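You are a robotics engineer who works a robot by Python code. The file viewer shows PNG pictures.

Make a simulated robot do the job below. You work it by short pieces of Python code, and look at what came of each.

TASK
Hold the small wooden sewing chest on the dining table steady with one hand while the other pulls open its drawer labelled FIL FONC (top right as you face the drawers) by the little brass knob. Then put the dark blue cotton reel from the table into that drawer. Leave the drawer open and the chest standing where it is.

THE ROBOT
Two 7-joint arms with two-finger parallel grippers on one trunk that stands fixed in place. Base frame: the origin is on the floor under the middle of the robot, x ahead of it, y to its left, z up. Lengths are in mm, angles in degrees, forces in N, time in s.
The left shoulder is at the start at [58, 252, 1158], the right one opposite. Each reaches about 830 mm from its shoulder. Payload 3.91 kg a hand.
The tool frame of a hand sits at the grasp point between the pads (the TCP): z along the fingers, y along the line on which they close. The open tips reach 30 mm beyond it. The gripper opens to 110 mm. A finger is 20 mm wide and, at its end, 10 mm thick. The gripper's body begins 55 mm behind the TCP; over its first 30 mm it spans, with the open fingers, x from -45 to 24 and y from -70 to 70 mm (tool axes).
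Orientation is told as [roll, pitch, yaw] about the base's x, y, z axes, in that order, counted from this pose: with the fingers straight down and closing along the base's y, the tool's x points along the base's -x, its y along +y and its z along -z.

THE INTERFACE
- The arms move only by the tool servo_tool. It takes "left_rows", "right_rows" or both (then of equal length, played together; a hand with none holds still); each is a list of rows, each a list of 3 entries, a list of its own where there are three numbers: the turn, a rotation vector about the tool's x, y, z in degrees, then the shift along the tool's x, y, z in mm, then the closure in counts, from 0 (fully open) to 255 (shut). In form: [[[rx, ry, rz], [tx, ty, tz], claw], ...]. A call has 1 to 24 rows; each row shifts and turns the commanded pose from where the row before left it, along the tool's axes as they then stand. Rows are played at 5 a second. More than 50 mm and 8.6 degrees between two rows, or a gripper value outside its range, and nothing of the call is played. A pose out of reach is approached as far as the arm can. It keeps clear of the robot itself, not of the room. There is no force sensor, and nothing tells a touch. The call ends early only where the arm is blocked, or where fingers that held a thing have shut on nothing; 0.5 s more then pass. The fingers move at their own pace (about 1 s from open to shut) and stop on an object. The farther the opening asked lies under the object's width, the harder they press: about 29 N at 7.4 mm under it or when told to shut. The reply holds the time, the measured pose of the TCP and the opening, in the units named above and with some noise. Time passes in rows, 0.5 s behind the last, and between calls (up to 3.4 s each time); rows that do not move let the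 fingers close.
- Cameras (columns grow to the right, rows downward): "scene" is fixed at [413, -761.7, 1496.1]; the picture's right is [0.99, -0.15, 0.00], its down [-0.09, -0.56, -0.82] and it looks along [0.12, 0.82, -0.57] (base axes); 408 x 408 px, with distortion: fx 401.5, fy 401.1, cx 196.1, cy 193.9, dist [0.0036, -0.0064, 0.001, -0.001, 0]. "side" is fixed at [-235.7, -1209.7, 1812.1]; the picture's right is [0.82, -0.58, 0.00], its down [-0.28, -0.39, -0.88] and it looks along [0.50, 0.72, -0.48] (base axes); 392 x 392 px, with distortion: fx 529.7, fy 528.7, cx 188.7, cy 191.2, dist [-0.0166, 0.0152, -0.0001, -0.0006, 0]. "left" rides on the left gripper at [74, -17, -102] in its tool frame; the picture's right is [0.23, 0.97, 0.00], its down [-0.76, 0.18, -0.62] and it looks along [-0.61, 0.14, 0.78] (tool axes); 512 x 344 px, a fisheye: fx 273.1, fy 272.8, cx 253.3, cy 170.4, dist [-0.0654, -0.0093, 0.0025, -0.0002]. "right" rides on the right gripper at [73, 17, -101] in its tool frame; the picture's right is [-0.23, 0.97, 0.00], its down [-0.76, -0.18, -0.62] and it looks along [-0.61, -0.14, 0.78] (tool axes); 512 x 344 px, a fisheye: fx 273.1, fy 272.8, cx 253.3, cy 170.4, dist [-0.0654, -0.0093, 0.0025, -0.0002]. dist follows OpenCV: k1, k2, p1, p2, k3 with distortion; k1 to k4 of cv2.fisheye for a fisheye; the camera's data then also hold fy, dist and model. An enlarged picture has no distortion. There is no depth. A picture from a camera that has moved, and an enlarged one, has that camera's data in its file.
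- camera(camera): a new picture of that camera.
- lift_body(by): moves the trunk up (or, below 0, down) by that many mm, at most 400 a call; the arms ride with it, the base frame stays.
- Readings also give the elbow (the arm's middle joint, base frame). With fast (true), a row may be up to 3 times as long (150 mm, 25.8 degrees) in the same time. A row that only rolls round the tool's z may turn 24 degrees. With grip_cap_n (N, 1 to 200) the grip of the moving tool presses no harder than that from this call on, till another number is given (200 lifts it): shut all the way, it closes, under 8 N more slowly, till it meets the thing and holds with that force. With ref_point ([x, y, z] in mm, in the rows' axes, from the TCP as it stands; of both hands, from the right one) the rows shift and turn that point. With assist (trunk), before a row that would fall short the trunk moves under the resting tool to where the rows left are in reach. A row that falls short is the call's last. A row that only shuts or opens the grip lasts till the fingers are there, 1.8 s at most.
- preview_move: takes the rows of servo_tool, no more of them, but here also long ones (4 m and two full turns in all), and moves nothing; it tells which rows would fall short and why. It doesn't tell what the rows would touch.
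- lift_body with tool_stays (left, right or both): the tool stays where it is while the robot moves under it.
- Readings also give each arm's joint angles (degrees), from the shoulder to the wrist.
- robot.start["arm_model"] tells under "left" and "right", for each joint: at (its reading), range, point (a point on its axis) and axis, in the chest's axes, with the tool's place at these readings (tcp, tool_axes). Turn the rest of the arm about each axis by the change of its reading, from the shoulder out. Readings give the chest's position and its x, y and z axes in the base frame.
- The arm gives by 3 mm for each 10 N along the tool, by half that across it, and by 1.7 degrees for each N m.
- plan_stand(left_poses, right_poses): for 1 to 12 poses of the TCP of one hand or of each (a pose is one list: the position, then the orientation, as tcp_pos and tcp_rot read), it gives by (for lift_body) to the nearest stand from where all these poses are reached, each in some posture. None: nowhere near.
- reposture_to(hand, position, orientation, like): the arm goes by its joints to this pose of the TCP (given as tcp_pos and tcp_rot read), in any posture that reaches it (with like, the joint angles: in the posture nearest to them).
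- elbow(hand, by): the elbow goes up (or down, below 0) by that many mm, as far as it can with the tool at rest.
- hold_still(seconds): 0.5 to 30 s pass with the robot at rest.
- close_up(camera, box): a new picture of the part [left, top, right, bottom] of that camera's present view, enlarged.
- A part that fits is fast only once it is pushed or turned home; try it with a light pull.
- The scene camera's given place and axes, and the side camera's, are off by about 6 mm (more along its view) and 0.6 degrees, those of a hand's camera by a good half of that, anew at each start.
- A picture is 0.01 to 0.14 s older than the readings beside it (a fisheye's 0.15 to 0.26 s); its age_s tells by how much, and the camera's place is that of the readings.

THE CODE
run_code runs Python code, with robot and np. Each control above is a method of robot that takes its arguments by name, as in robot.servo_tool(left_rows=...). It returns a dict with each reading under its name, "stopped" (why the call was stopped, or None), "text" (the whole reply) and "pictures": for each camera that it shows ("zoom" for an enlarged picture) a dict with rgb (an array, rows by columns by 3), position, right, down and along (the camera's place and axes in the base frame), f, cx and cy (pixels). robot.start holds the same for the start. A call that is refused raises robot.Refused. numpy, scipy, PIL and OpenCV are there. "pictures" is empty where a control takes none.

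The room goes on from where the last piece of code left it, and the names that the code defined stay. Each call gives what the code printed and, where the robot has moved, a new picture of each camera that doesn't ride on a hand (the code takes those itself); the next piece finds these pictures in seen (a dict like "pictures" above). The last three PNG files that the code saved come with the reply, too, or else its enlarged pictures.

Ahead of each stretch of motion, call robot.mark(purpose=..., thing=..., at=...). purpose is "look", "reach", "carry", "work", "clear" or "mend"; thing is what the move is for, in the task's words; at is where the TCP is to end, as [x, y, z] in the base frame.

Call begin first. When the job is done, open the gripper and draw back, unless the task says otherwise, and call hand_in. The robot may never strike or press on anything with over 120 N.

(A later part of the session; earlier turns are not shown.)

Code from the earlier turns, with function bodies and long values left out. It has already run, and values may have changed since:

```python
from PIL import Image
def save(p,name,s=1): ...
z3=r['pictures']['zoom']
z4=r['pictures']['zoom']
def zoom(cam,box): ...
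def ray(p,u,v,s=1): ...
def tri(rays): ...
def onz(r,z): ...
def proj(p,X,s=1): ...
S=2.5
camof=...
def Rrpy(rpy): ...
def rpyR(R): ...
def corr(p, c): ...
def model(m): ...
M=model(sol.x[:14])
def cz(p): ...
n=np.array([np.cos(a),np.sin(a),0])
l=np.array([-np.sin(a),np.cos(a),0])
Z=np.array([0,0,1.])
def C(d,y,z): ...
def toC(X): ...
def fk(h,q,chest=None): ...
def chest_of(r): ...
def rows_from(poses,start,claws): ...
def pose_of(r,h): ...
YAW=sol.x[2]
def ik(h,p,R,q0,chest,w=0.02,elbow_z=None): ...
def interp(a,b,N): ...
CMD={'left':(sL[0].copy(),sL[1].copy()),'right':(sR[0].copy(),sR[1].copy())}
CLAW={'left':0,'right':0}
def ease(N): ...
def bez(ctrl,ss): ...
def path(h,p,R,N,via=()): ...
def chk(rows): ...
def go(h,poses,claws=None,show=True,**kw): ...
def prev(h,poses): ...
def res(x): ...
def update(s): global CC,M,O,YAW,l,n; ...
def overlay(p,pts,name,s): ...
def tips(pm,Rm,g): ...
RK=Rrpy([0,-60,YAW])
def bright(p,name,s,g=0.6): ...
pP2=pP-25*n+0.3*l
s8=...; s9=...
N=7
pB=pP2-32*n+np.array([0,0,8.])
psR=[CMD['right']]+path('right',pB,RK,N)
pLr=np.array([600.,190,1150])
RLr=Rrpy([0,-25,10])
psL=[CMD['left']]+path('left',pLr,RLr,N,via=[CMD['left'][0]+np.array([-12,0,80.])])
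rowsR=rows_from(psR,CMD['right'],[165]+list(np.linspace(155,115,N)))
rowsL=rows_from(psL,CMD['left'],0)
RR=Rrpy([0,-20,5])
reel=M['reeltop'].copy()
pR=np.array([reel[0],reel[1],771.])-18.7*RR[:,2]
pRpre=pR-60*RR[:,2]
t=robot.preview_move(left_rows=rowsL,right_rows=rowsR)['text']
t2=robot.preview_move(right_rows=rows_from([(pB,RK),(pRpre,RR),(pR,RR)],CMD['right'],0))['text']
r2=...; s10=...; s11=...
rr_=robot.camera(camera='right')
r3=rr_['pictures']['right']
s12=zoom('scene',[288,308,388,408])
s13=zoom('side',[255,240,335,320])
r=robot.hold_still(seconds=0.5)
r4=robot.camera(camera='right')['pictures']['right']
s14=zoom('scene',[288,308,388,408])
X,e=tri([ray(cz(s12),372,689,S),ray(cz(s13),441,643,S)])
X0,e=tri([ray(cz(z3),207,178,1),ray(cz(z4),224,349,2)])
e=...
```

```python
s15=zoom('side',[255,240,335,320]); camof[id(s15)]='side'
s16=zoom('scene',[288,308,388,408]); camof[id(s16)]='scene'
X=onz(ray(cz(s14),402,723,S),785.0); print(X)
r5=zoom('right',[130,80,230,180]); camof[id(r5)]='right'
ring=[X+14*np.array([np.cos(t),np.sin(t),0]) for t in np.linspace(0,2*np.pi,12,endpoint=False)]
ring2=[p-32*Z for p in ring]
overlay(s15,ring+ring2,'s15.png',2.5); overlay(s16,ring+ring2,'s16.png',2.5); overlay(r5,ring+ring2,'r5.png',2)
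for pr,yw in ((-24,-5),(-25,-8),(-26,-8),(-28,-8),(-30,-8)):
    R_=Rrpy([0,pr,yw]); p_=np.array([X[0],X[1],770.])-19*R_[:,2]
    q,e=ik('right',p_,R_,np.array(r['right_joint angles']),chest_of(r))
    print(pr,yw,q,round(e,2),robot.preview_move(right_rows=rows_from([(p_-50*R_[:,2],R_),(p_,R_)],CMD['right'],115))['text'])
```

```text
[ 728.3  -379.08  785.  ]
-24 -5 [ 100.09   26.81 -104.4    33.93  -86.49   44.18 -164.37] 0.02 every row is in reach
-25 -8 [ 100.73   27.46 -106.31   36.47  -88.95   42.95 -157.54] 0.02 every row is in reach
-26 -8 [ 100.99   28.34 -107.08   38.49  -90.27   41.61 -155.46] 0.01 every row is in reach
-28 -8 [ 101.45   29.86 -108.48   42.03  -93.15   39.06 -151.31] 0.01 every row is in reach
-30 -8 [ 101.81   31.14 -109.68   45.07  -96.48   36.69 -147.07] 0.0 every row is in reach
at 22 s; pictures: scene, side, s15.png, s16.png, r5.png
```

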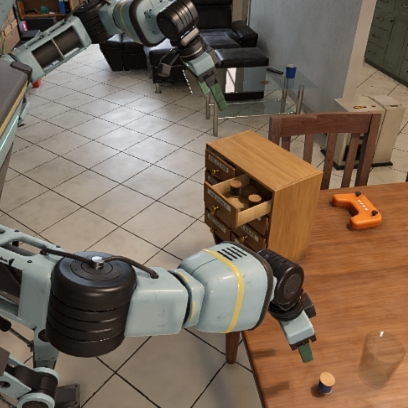

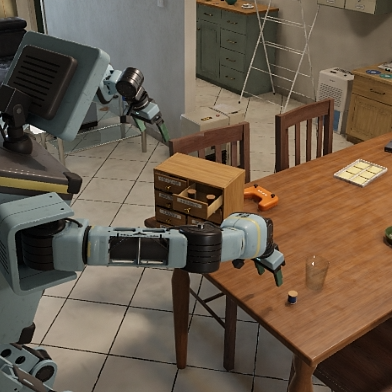

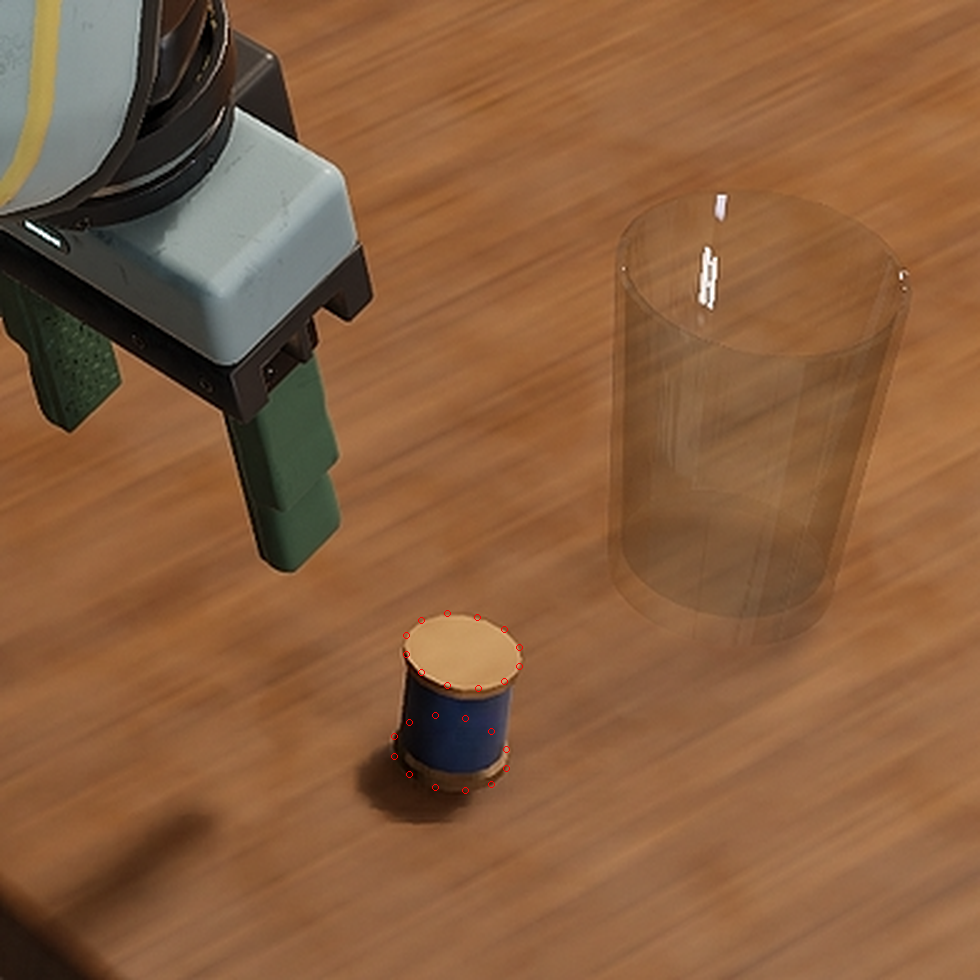

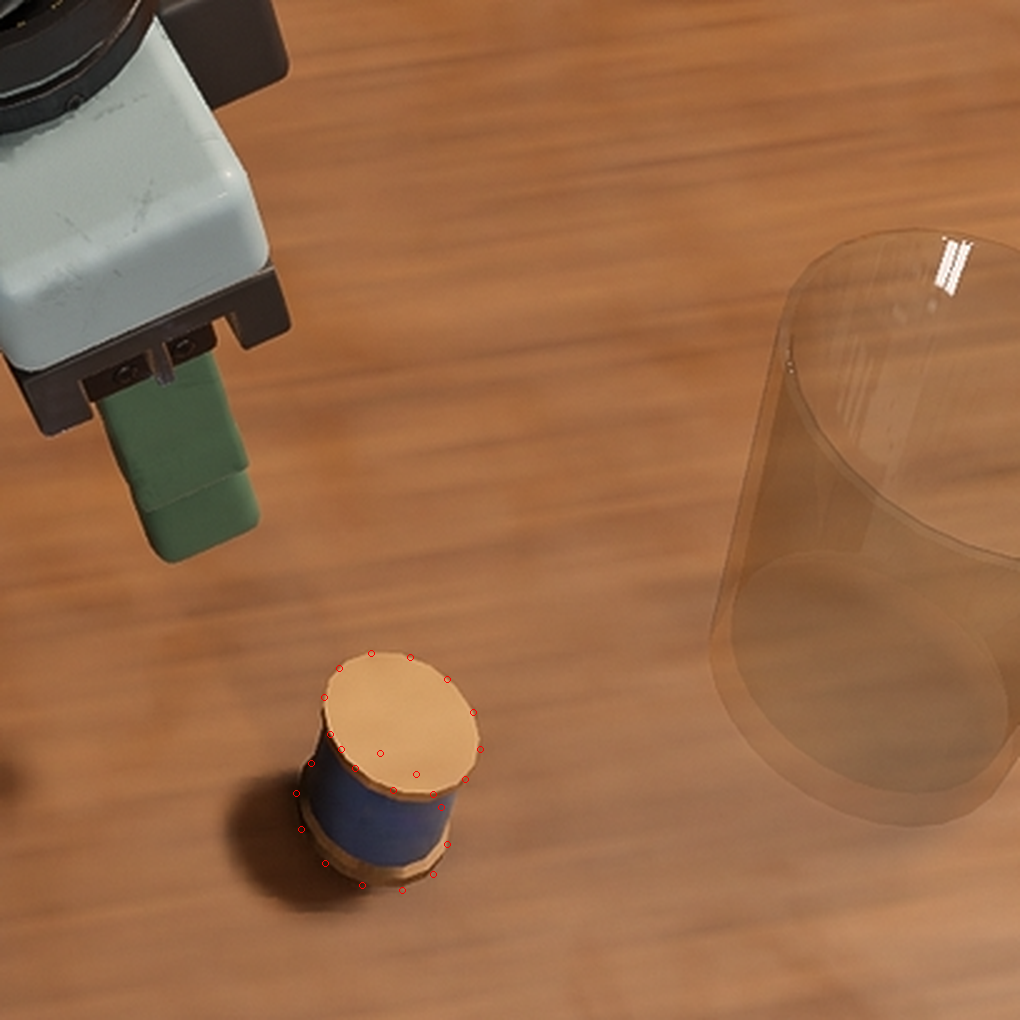

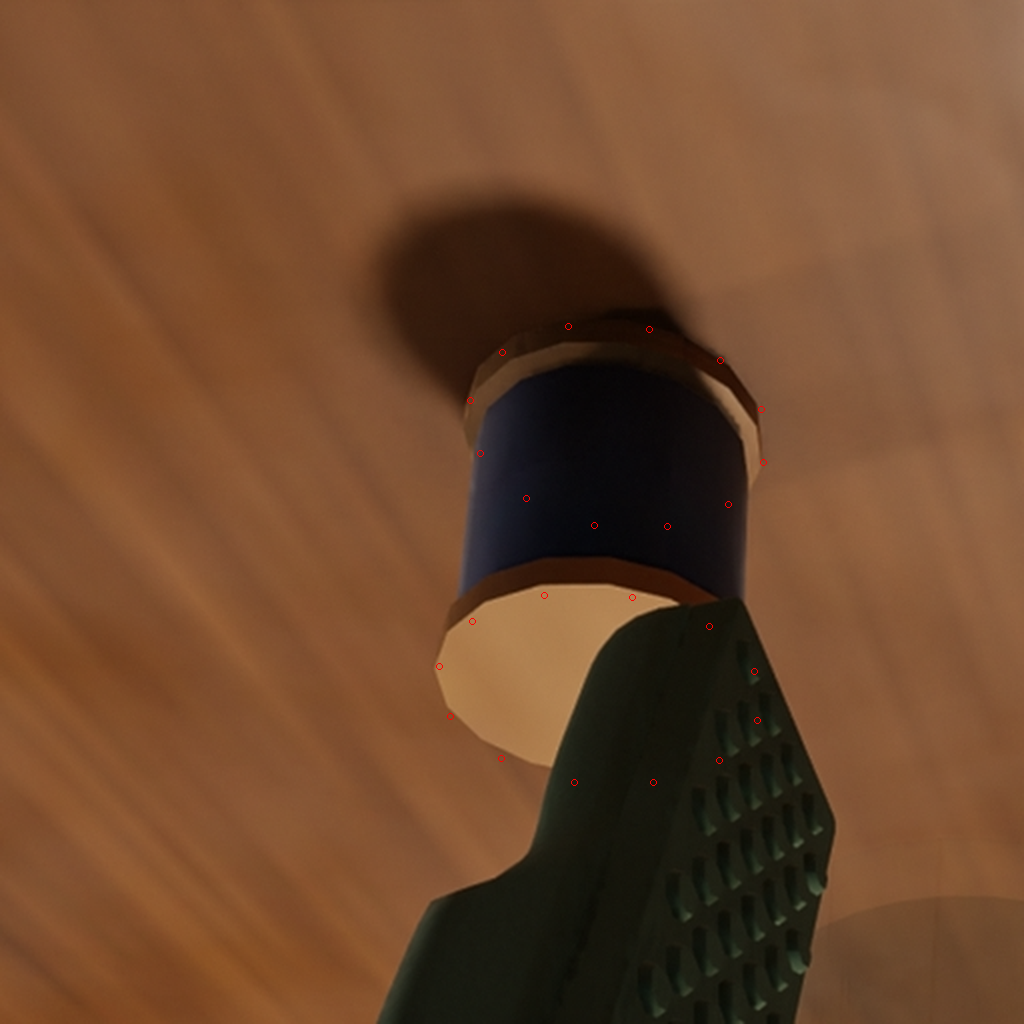

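```python
RR=Rrpy([0,-25,-8])
reel=np.array([727.5,-379.0,784.5])
pR=np.array([reel[0],reel[1],770.])-19*RR[:,2]
ps=path('right',pR,RR,10,via=[pR-62*RR[:,2],pR-55*RR[:,2]])
def finger_pts(p,R,g):
    return np.array([p+R@np.array([x,sy*(g/2+t),z]) for x in np.linspace(-10,10,5) for sy in (-1,1) for t in (0,5,10) for z in np.linspace(-20,30,11)])
def dcyl(pts,c,ztop,rad=14):
    dr=np.maximum(np.linalg.norm(pts[:,:2]-c[:2],axis=1)-rad,0); dz=np.maximum(pts[:,2]-ztop,0); return np.hypot(dr,dz).min()
cl=[round(dcyl(finger_pts(p,R,60),reel,785),1) for p,R in ps]; print(cl)
if min(cl)>9 and prev('right',ps):
    robot.mark(purpose='reach',thing='dark blue cotton reel',at=[float(x) for x in pR])
    r=go('right',ps,115)
    r6=zoom('right',[170,60,350,220]); camof[id(r6)]='right'; save(r6,'r6.png',2)
    s17=zoom('side',[255,240,335,320]); camof[id(s17)]='side'; save(s17,'s17.png',2.5)
```

```text
[np.float64(38.6), np.float64(36.5), np.float64(34.5), np.float64(31.3), np.float64(25.7), np.float64(17.8), np.float64(14.9), np.float64(15.6), np.float64(15.9), np.float64(16.0)]
(np.float64(2.0), np.float64(15.0)) every row is in reach
time: 24.2
left_tcp_pos: [597.9, 188.9, 1149.5]
left_tcp_rot: [0.0, -25.1, 10.0]
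left_finger_gap: 109.8
left_joint angles: [139.8, 33.7, -98.1, 90.2, 87.9, -85.6, 65.6]
left_elbow: [323.1, 412.0, 1277.8]
right_tcp_pos: [718.2, -378.1, 787.0]
right_tcp_rot: [-0.2, -25.0, -7.8]
right_finger_gap: 60.8
right_joint angles: [100.7, 28.0, -106.0, 37.4, -89.9, 43.0, -156.9]
right_elbow: [353.4, -383.9, 1076.0]
right joints allow a turn about the tool's z of: [330.0, -10.0]
trunk travel left (down, up): [-420.0, 95.0]
chest position: [39.7, 0.4, 1166.9]
chest axes: [[0.9088, 0.0, -0.4173], [0.0, 1.0, 0.0], [0.4173, 0.0, 0.9088]]
cmd [ 719.55 -377.88  787.22] [  0. -25.  -8.] err [-1.35 -0.22 -0.22]
at 24 s; pictures: scene, side, r6.png, s17.png
```

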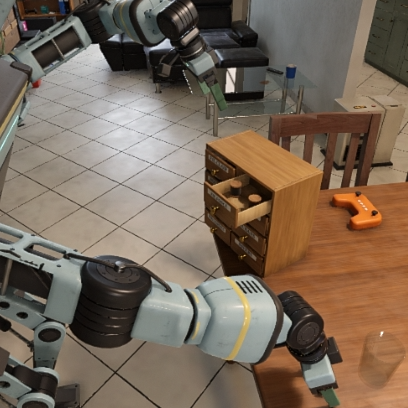

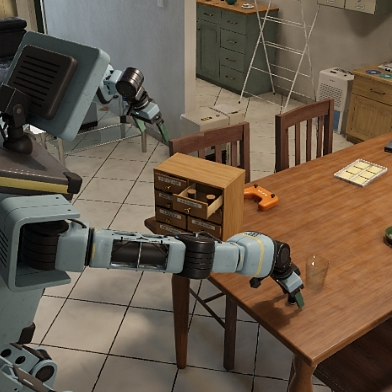

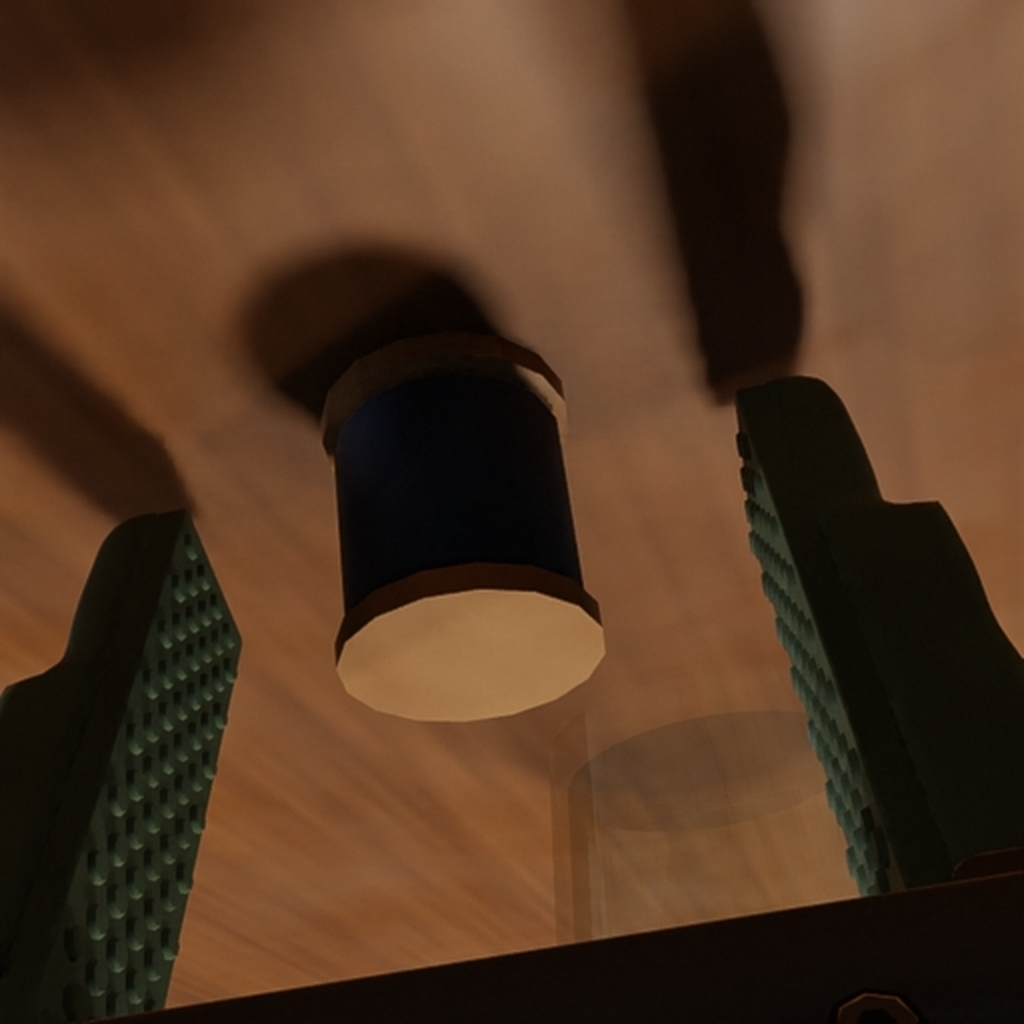

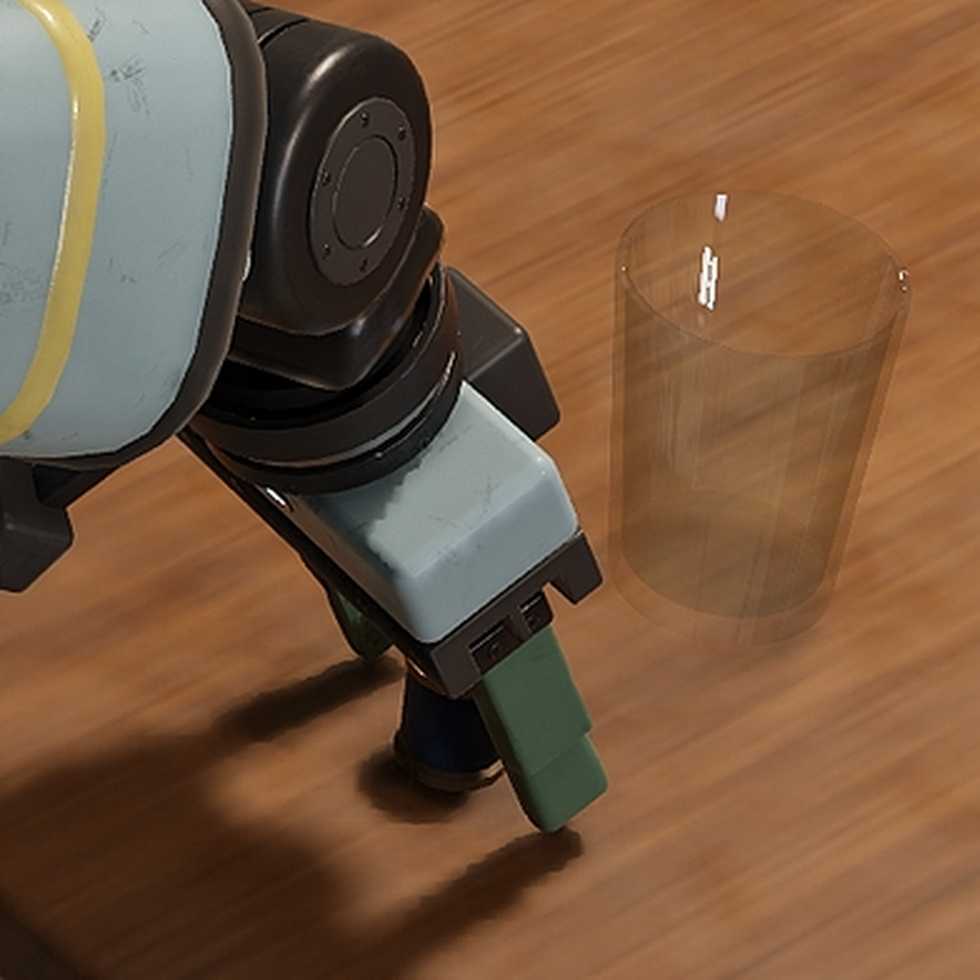

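```python
for nm,o in {'reelA':[(s8,324,532,S),(s9,311,402,S)],'reelB':[(s8,446,625,S),(s9,498,456,S)],'side top front':[(s8,340,719,S),(s9,469,558,S)],'front TR':[(s8,330,688,S),(s9,462,528,S)]}.items():
    X,e=tri([ray(cz(p),u,v,s) for p,u,v,s in o]); print(nm,toC(X),e)
RD=Rrpy([0,-25,YAW]); pD=C(-66.5,-64.5,993.5); pDpre=pD+np.array([0,0,52.])
ps=path('right',pDpre,RD,18,via=[pR+np.array([-30,10,230.]),C(-75,-240,1140),pDpre+np.array([0,0,70.])])
def boxpts(p,R,xr,yr,zr,k=6): return np.array([p+R@np.array([x,y,z]) for x in np.linspace(*xr,k) for y in np.linspace(*yr,k) for z in np.linspace(*zr,k)])
def hand_pts(p,R,g=28): return np.vstack([boxpts(p,R,(-12,28),(-g/2-14,g/2+14),(-55,37)),boxpts(p,R,(-50,28),(-72,72),(-150,-55)),boxpts(p,R,(55,95),(0,35),(-125,-85)),boxpts(p,R,(-60,60),(-60,60),(-250,-140))])
def dbox(pts,lo,hi):
    q=np.array([toC(p) for p in pts]); return np.linalg.norm(np.maximum(np.maximum(np.array(lo)-q,q-np.array(hi)),0),axis=1).min()
out=[(dbox(hand_pts(p,R),(-30,-134,750),(148,134,1020)),dbox(hand_pts(p,R),(-100,-128,950),(0,0,1009)),dcyl(hand_pts(p,R),np.array([832,-372.]),855,42)) for p,R in ps]
print(np.c_[np.array([toC(p) for p,_ in ps]),np.array(out)])
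print(robot.preview_move(right_rows=rows_from(ps+[(pD,RD)],CMD['right'],255))['text'], chk(rows_from(ps,CMD['right'],255)))
```

```text
reelA [-24.79 -29.75 991.6 ] [0.2, 0.2]
reelB [-24.44 -99.34 990.95] [0.6, 0.6]
side top front [ -91.86 -126.11  994.87] [0.9, 0.9]
front TR [ -96.34 -125.58 1008.27] [0.3, 0.3]
[[ -98.48 -411.66  797.96  200.68  181.31   43.78]
 [ -99.92 -409.43  814.8   200.92  179.27   46.42]
 [-101.48 -405.48  837.39  200.    176.97   50.22]
 [-102.79 -398.99  865.04  196.71  173.08   54.54]
 [-103.47 -389.03  896.78  189.8   166.75   60.99]
 [-103.14 -374.67  931.22  177.94  157.72   80.13]
 [-101.56 -355.15  966.63  160.29  143.1   109.52]
 [ -98.64 -330.1  1000.98  141.4   124.05  144.45]
 [ -94.54 -299.77 1032.16  128.1   110.21  181.51]
 [ -89.61 -265.09 1058.28  113.8   105.5   218.61]
 [ -84.33 -227.66 1077.92   80.4    74.15  254.17]
 [ -79.23 -189.5  1090.27   55.63   48.33  286.62]
 [ -74.73 -152.82 1095.18   48.79   40.82  314.79]
 [ -71.13 -119.88 1092.95   45.58   38.58  337.53]
 [ -68.59  -92.99 1084.31   37.08   29.94  353.6 ]
 [ -67.14  -74.62 1070.8    24.41   16.44  361.75]
 [ -66.59  -66.12 1056.18   12.45    1.81  362.15]
 [ -66.5   -64.5  1045.5     9.99    0.    358.93]]
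every row is in reach (np.float64(2.5), np.float64(43.7))
at 24 s; pictures: scene, side
```

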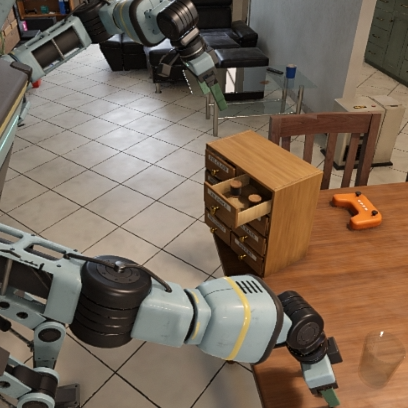

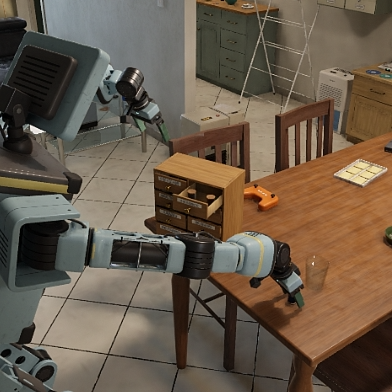

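```python
robot.mark(purpose='reach',thing='dark blue cotton reel',at=[float(x) for x in pR])
r=go('right',[CMD['right']],255,show=False,grip_cap_n=18); print(r['right_finger_gap'])
r7=zoom('right',[170,60,350,220]); camof[id(r7)]='right'; save(r7,'r7.png',1.5)
if 23<r['right_finger_gap']<31:
    robot.mark(purpose='carry',thing='dark blue cotton reel',at=[float(x) for x in pD])
    r=go('right',ps,255)
    r8=robot.camera(camera='right')['pictures']['right']; camof[id(r8)]='right'; save(r8,'r8.png',2)
    r9=zoom('right',[170,60,350,220]); camof[id(r9)]='right'
    s18=zoom('scene',[195,135,295,235]); camof[id(s18)]='scene'
    s19=zoom('side',[165,150,240,225]); camof[id(s19)]='side'
    Image.fromarray(np.hstack([r7['rgb'],r9['rgb']])).save('r7.png')
    Image.fromarray(np.hstack([np.array(Image.fromarray(s18['rgb']).resize((816,816),Image.LANCZOS)),np.pad(np.array(Image.fromarray(s19['rgb']).resize((784,784),Image.LANCZOS)),((0,32),(0,0),(0,0)))])).save('s18.png')
```

```text
cmd [ 719.55 -377.88  787.22] [  0. -25.  -8.] err [-1.35 -0.22 -0.22]
27.0
time: 29.8
left_tcp_pos: [597.9, 189.0, 1149.5]
left_tcp_rot: [0.0, -25.1, 10.0]
left_finger_gap: 109.8
left_joint angles: [139.8, 33.7, -98.0, 90.2, 87.9, -85.6, 65.6]
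left_elbow: [323.1, 412.0, 1277.8]
right_tcp_pos: [605.1, -48.8, 1047.0]
right_tcp_rot: [0.4, -25.5, 23.9]
right_finger_gap: 27.0
right_joint angles: [130.9, 20.9, -102.9, 87.0, -91.8, 64.8, -135.8]
right_elbow: [369.0, -344.3, 1240.0]
right joints allow a turn about the tool's z of: [310.0, -30.0]
trunk travel left (down, up): [-420.0, 95.0]
chest position: [39.8, 0.4, 1166.8]
chest axes: [[0.9087, 0.0, -0.4174], [0.0, 1.0, 0.0], [0.4174, 0.0, 0.9087]]
cmd [ 605.95  -47.21 1045.5 ] [ -0.   -25.    24.04] err [-0.85 -1.59  1.5 ]
at 30 s; pictures: scene, side, r8.png, r7.png, s18.png
```

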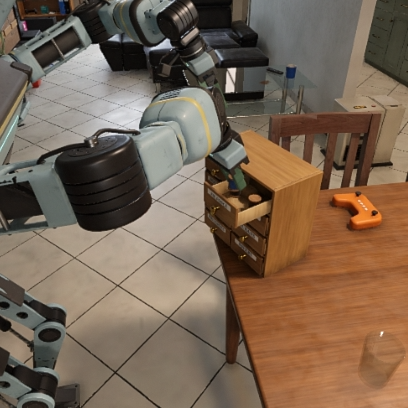

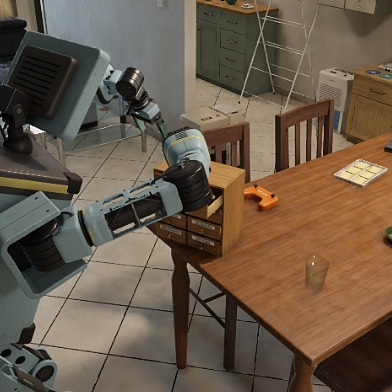

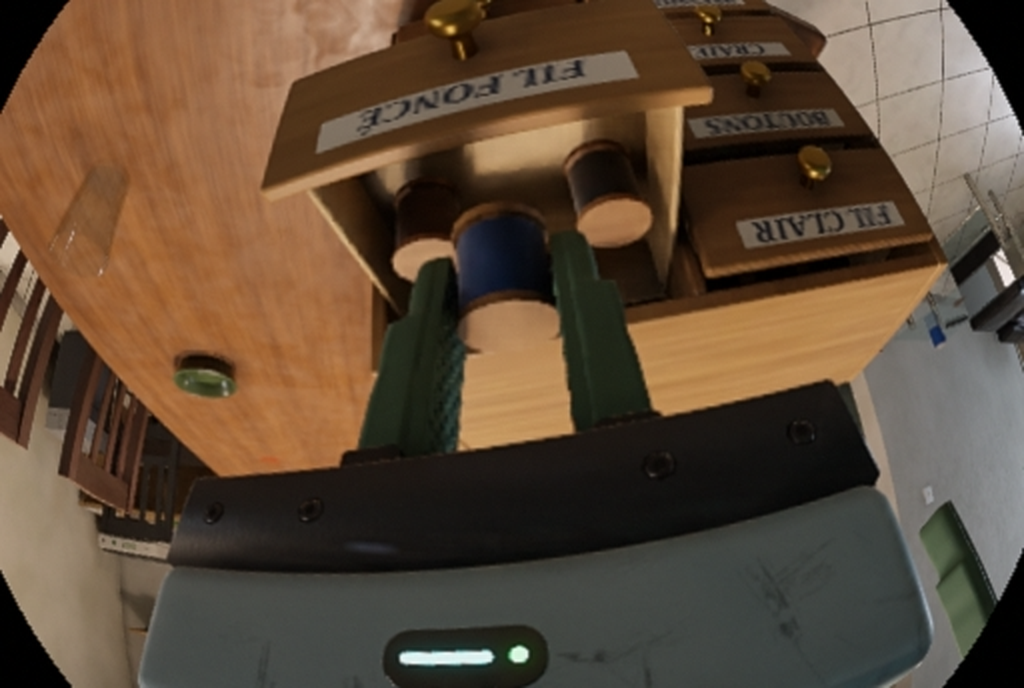

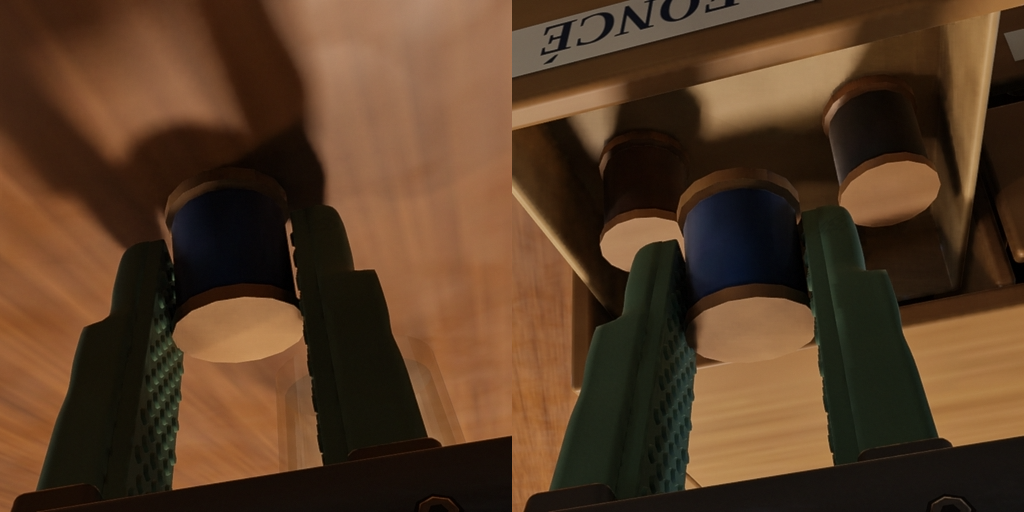

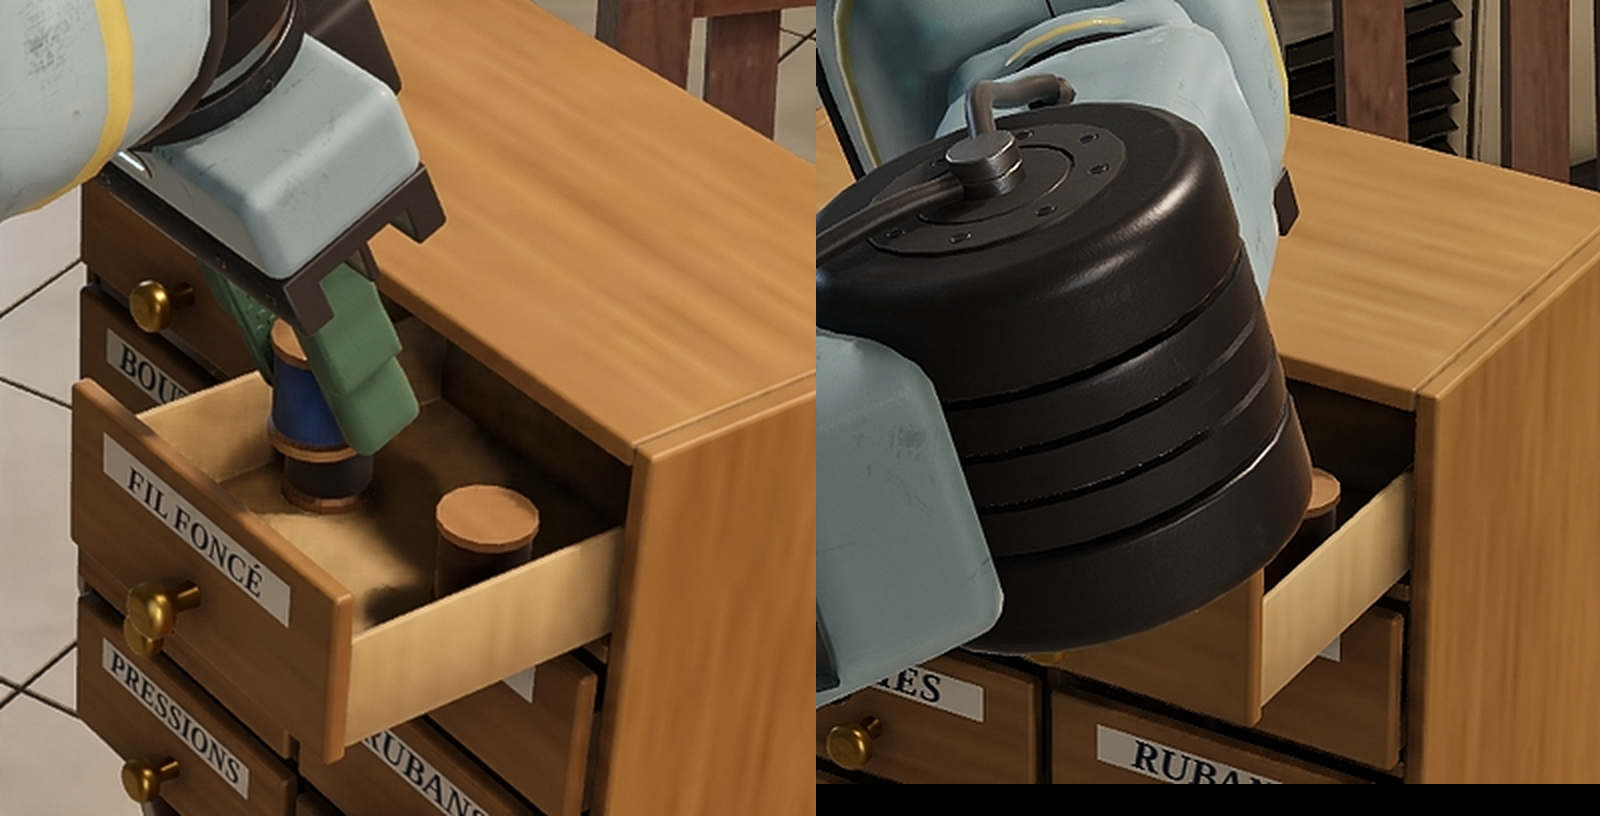

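```python
X,e=tri([ray(cz(r9),750-512,330,1),ray(cz(s18),319,339,2)]); print('held top',toC(X),e)
X,e=tri([ray(cz(r9),890-512,193,1),ray(cz(s8),324,532,S),ray(cz(s9),311,402,S)]); print('A',toC(X),e)
X,e=tri([ray(cz(r9),647-512,246,1),ray(cz(s18),487,515,2),ray(cz(s9),498,456,S)]); print('B',toC(X),e)
X,e=tri([ray(cz(r8),711,100,2),ray(cz(s18),88,380,2)]); print('front inner L',toC(X),e)
X,e=tri([ray(cz(r8),269,199,2),ray(cz(s18),351,595,2)]); print('front inner R',toC(X),e)
pm,Rm=pose_of(r,'right'); print('tcp',toC(pm))
pts=[pm+Rm@np.array([x,-23.5,z]) for x in (-10,10) for z in (30,10,-10)]
c=pm+Rm@(RR.T@(reel-pR)); 
pts+=[c+14*np.array([np.cos(t),np.sin(t),0])-h*Z for t in np.linspace(0,2*np.pi,12,endpoint=False) for h in (0,30)]
overlay(s18,pts,'o.png',2.5)
```

```text
held top [ -60.14  -66.22 1042.56] [1.2, 1.2]
A [-22.41 -27.4  989.43] [0.6, 0.4, 0.9]
B [-23.93 -98.52 990.22] [0.3, 0.9, 0.8]
front inner L [ -90.04   -0.53 1003.56] [0.1, 0.1]
front inner R [ -92.35 -124.83 1005.66] [0.0, 0.0]
tcp [ -67.92  -65.61 1047.  ]
at 30 s; pictures: o.png
```

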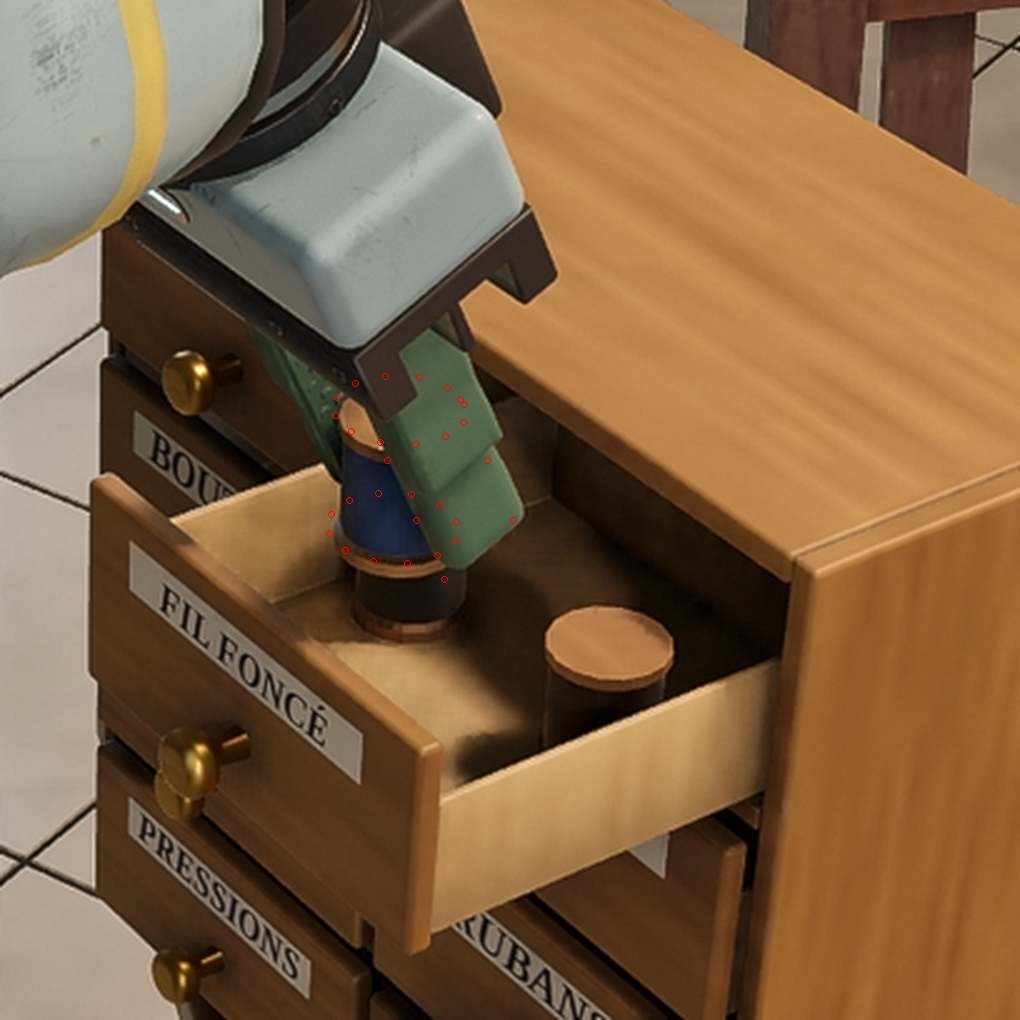

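```python
pD=pDpre+2.0*n+1.8*l-53.0*Z
robot.mark(purpose='carry',thing='dark blue cotton reel',at=[float(x) for x in pD])
r=go('right',path('right',pD,RD,8),255)
r10=zoom('right',[170,60,350,220]); camof[id(r10)]='right'; save(r10,'r10.png',2)
s20=zoom('scene',[195,135,295,235]); camof[id(s20)]='scene'; save(s20,'s20.png',2.5)
l3=zoom('left',[20,40,200,220]); camof[id(l3)]='left'; save(l3,'l3.png',2)
```

```text
time: 31.7
left_tcp_pos: [598.1, 188.9, 1149.2]
left_tcp_rot: [0.0, -25.1, 10.0]
left_finger_gap: 109.8
left_joint angles: [139.6, 33.7, -98.1, 90.2, 87.9, -85.5, 65.6]
left_elbow: [323.1, 412.0, 1277.8]
right_tcp_pos: [607.4, -45.2, 993.6]
right_tcp_rot: [-0.2, -25.1, 24.1]
right_finger_gap: 27.0
right_joint angles: [126.9, 19.9, -106.5, 87.0, -96.1, 60.3, -133.2]
right_elbow: [375.7, -339.4, 1217.4]
right joints allow a turn about the tool's z of: [310.0, -30.0]
trunk travel left (down, up): [-420.0, 95.0]
chest position: [40.1, -1.7, 1166.8]
chest axes: [[0.9092, 0.0, -0.4163], [0.0, 1.0, 0.0], [0.4163, 0.0, 0.9092]]
cmd [607.04 -44.75 992.5 ] [  0.   -25.    24.04] err [ 0.36 -0.45  1.1 ]
at 32 s; pictures: scene, side, r10.png, s20.png, l3.png
```

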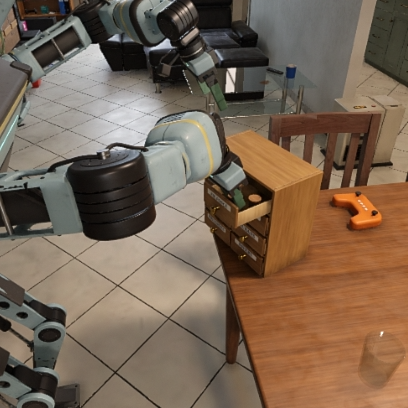

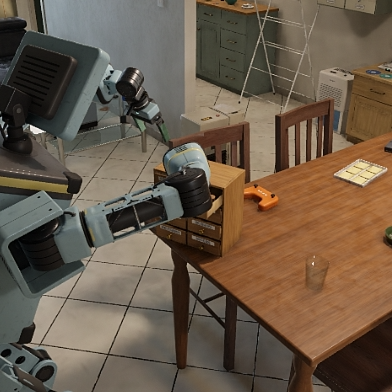

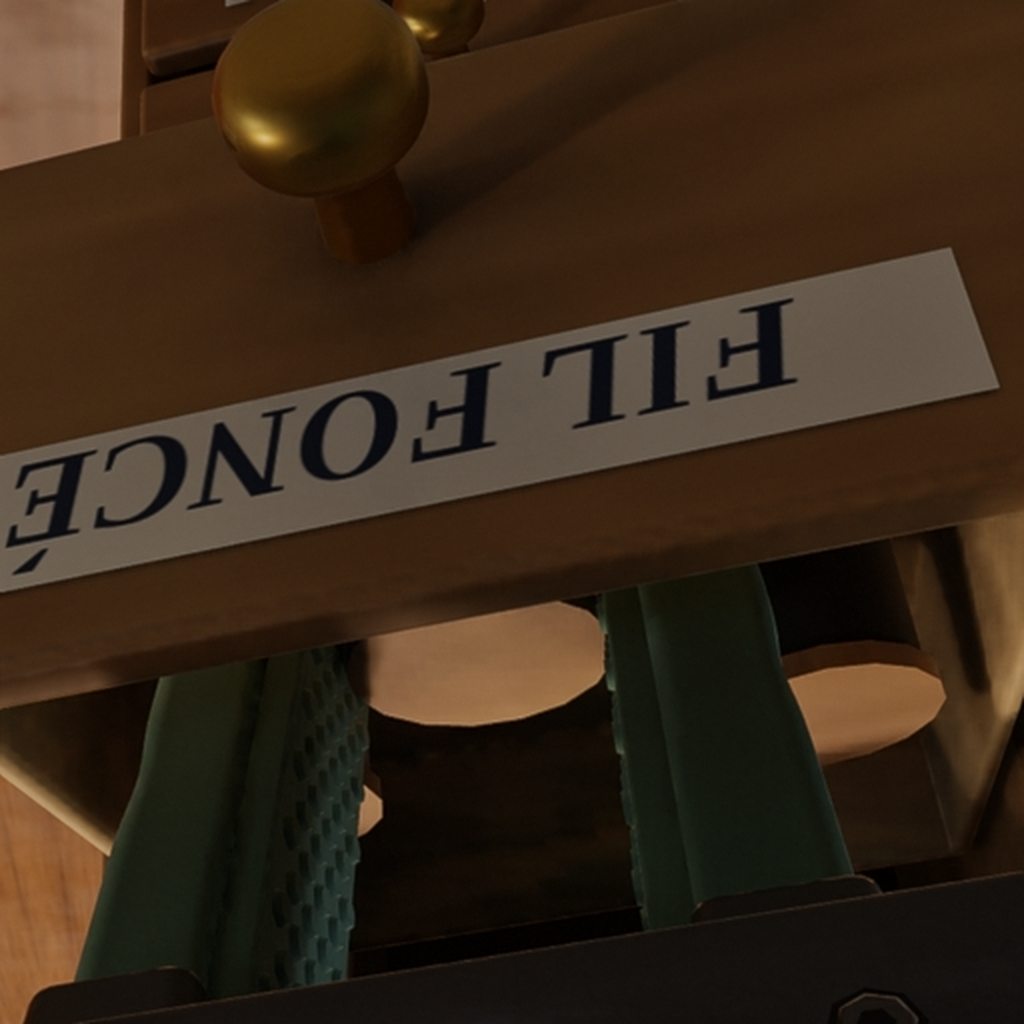

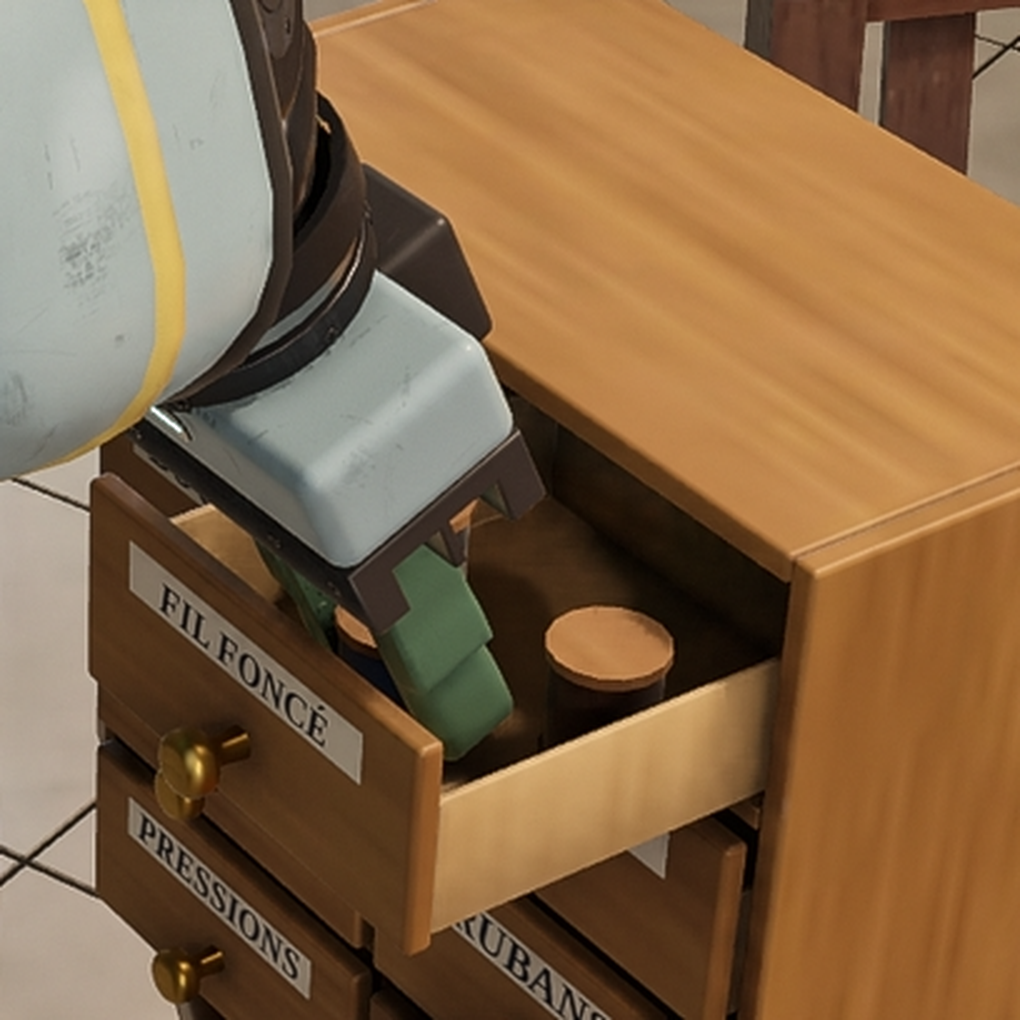

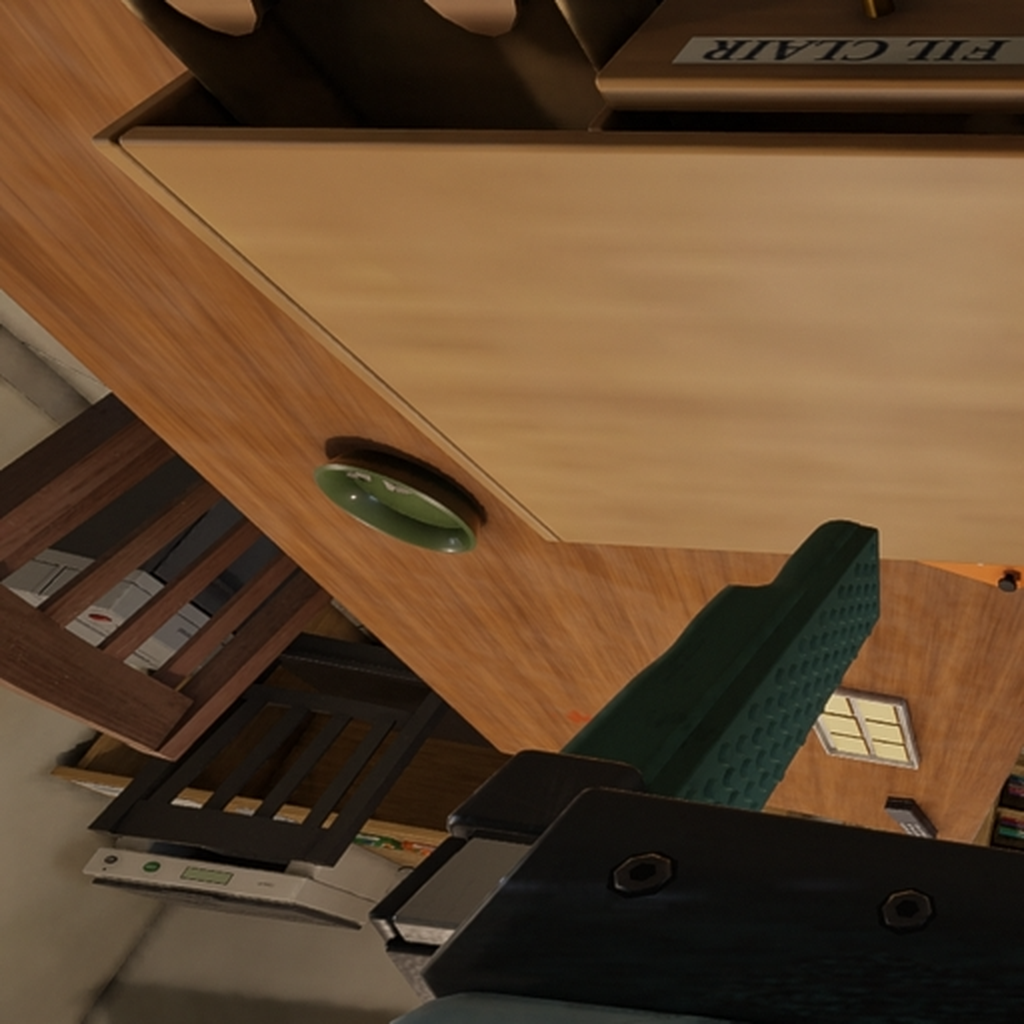

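```python
pE=C(-170,-110,1160)
ps=path('right',pE,RD,10,via=[pD+np.array([0,0,90.]),pD+np.array([0,0,140.])-20*n])
print(np.array([toC(p) for p,_ in ps]))
ps=[CMD['right']]+ps
cl=[162,162,162,162,162,140,110,80,50,20,0]
if prev('right',ps):
    robot.mark(purpose='clear',thing='dark blue cotton reel',at=[float(x) for x in pE])
    r=go('right',ps,cl)
    r11=robot.camera(camera='right')['pictures']['right']; camof[id(r11)]='right'; save(r11,'r11.png',2)
    s21=zoom('scene',[185,100,345,260]); camof[id(s21)]='scene'; save(s21,'s21.png',2.5)
    s22=zoom('side',[160,150,260,250]); camof[id(s22)]='side'; save(s22,'s22.png',2.5)
```

```text
[[ -64.58  -62.7  1002.28]
 [ -65.24  -62.76 1019.91]
 [ -67.58  -63.14 1044.14]
 [ -73.67  -64.69 1072.63]
 [ -86.2   -69.   1101.4 ]
 [-105.5   -77.1  1125.15]
 [-127.38  -87.5  1141.37]
 [-147.09  -97.62 1151.42]
 [-161.78 -105.49 1157.22]
 [-170.   -110.   1160.  ]]
(np.float64(0.0), np.float64(31.7)) every row is in reach
time: 34.6
left_tcp_pos: [598.0, 189.1, 1149.3]
left_tcp_rot: [0.0, -25.1, 10.0]
left_finger_gap: 109.8
left_joint angles: [139.6, 33.8, -98.1, 90.2, 87.9, -85.5, 65.6]
left_elbow: [323.1, 412.0, 1277.8]
right_tcp_pos: [529.4, -132.2, 1160.1]
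right_tcp_rot: [0.3, -24.9, 23.9]
right_finger_gap: 110.0
right_joint angles: [143.6, 37.8, -97.1, 103.7, -81.8, 76.4, -137.1]
right_elbow: [306.9, -433.5, 1292.1]
right joints allow a turn about the tool's z of: [320.0, -30.0]
trunk travel left (down, up): [-420.0, 95.0]
chest position: [40.0, -1.6, 1166.9]
chest axes: [[0.9093, -0.0001, -0.4161], [0.0, 1.0, -0.0001], [0.4161, 0.0001, 0.9093]]
cmd [ 529.95 -130.92 1160.  ] [  0.   -25.    24.04] err [-0.55 -1.28  0.1 ]
at 35 s; pictures: scene, side, r11.png, s21.png, s22.png
```

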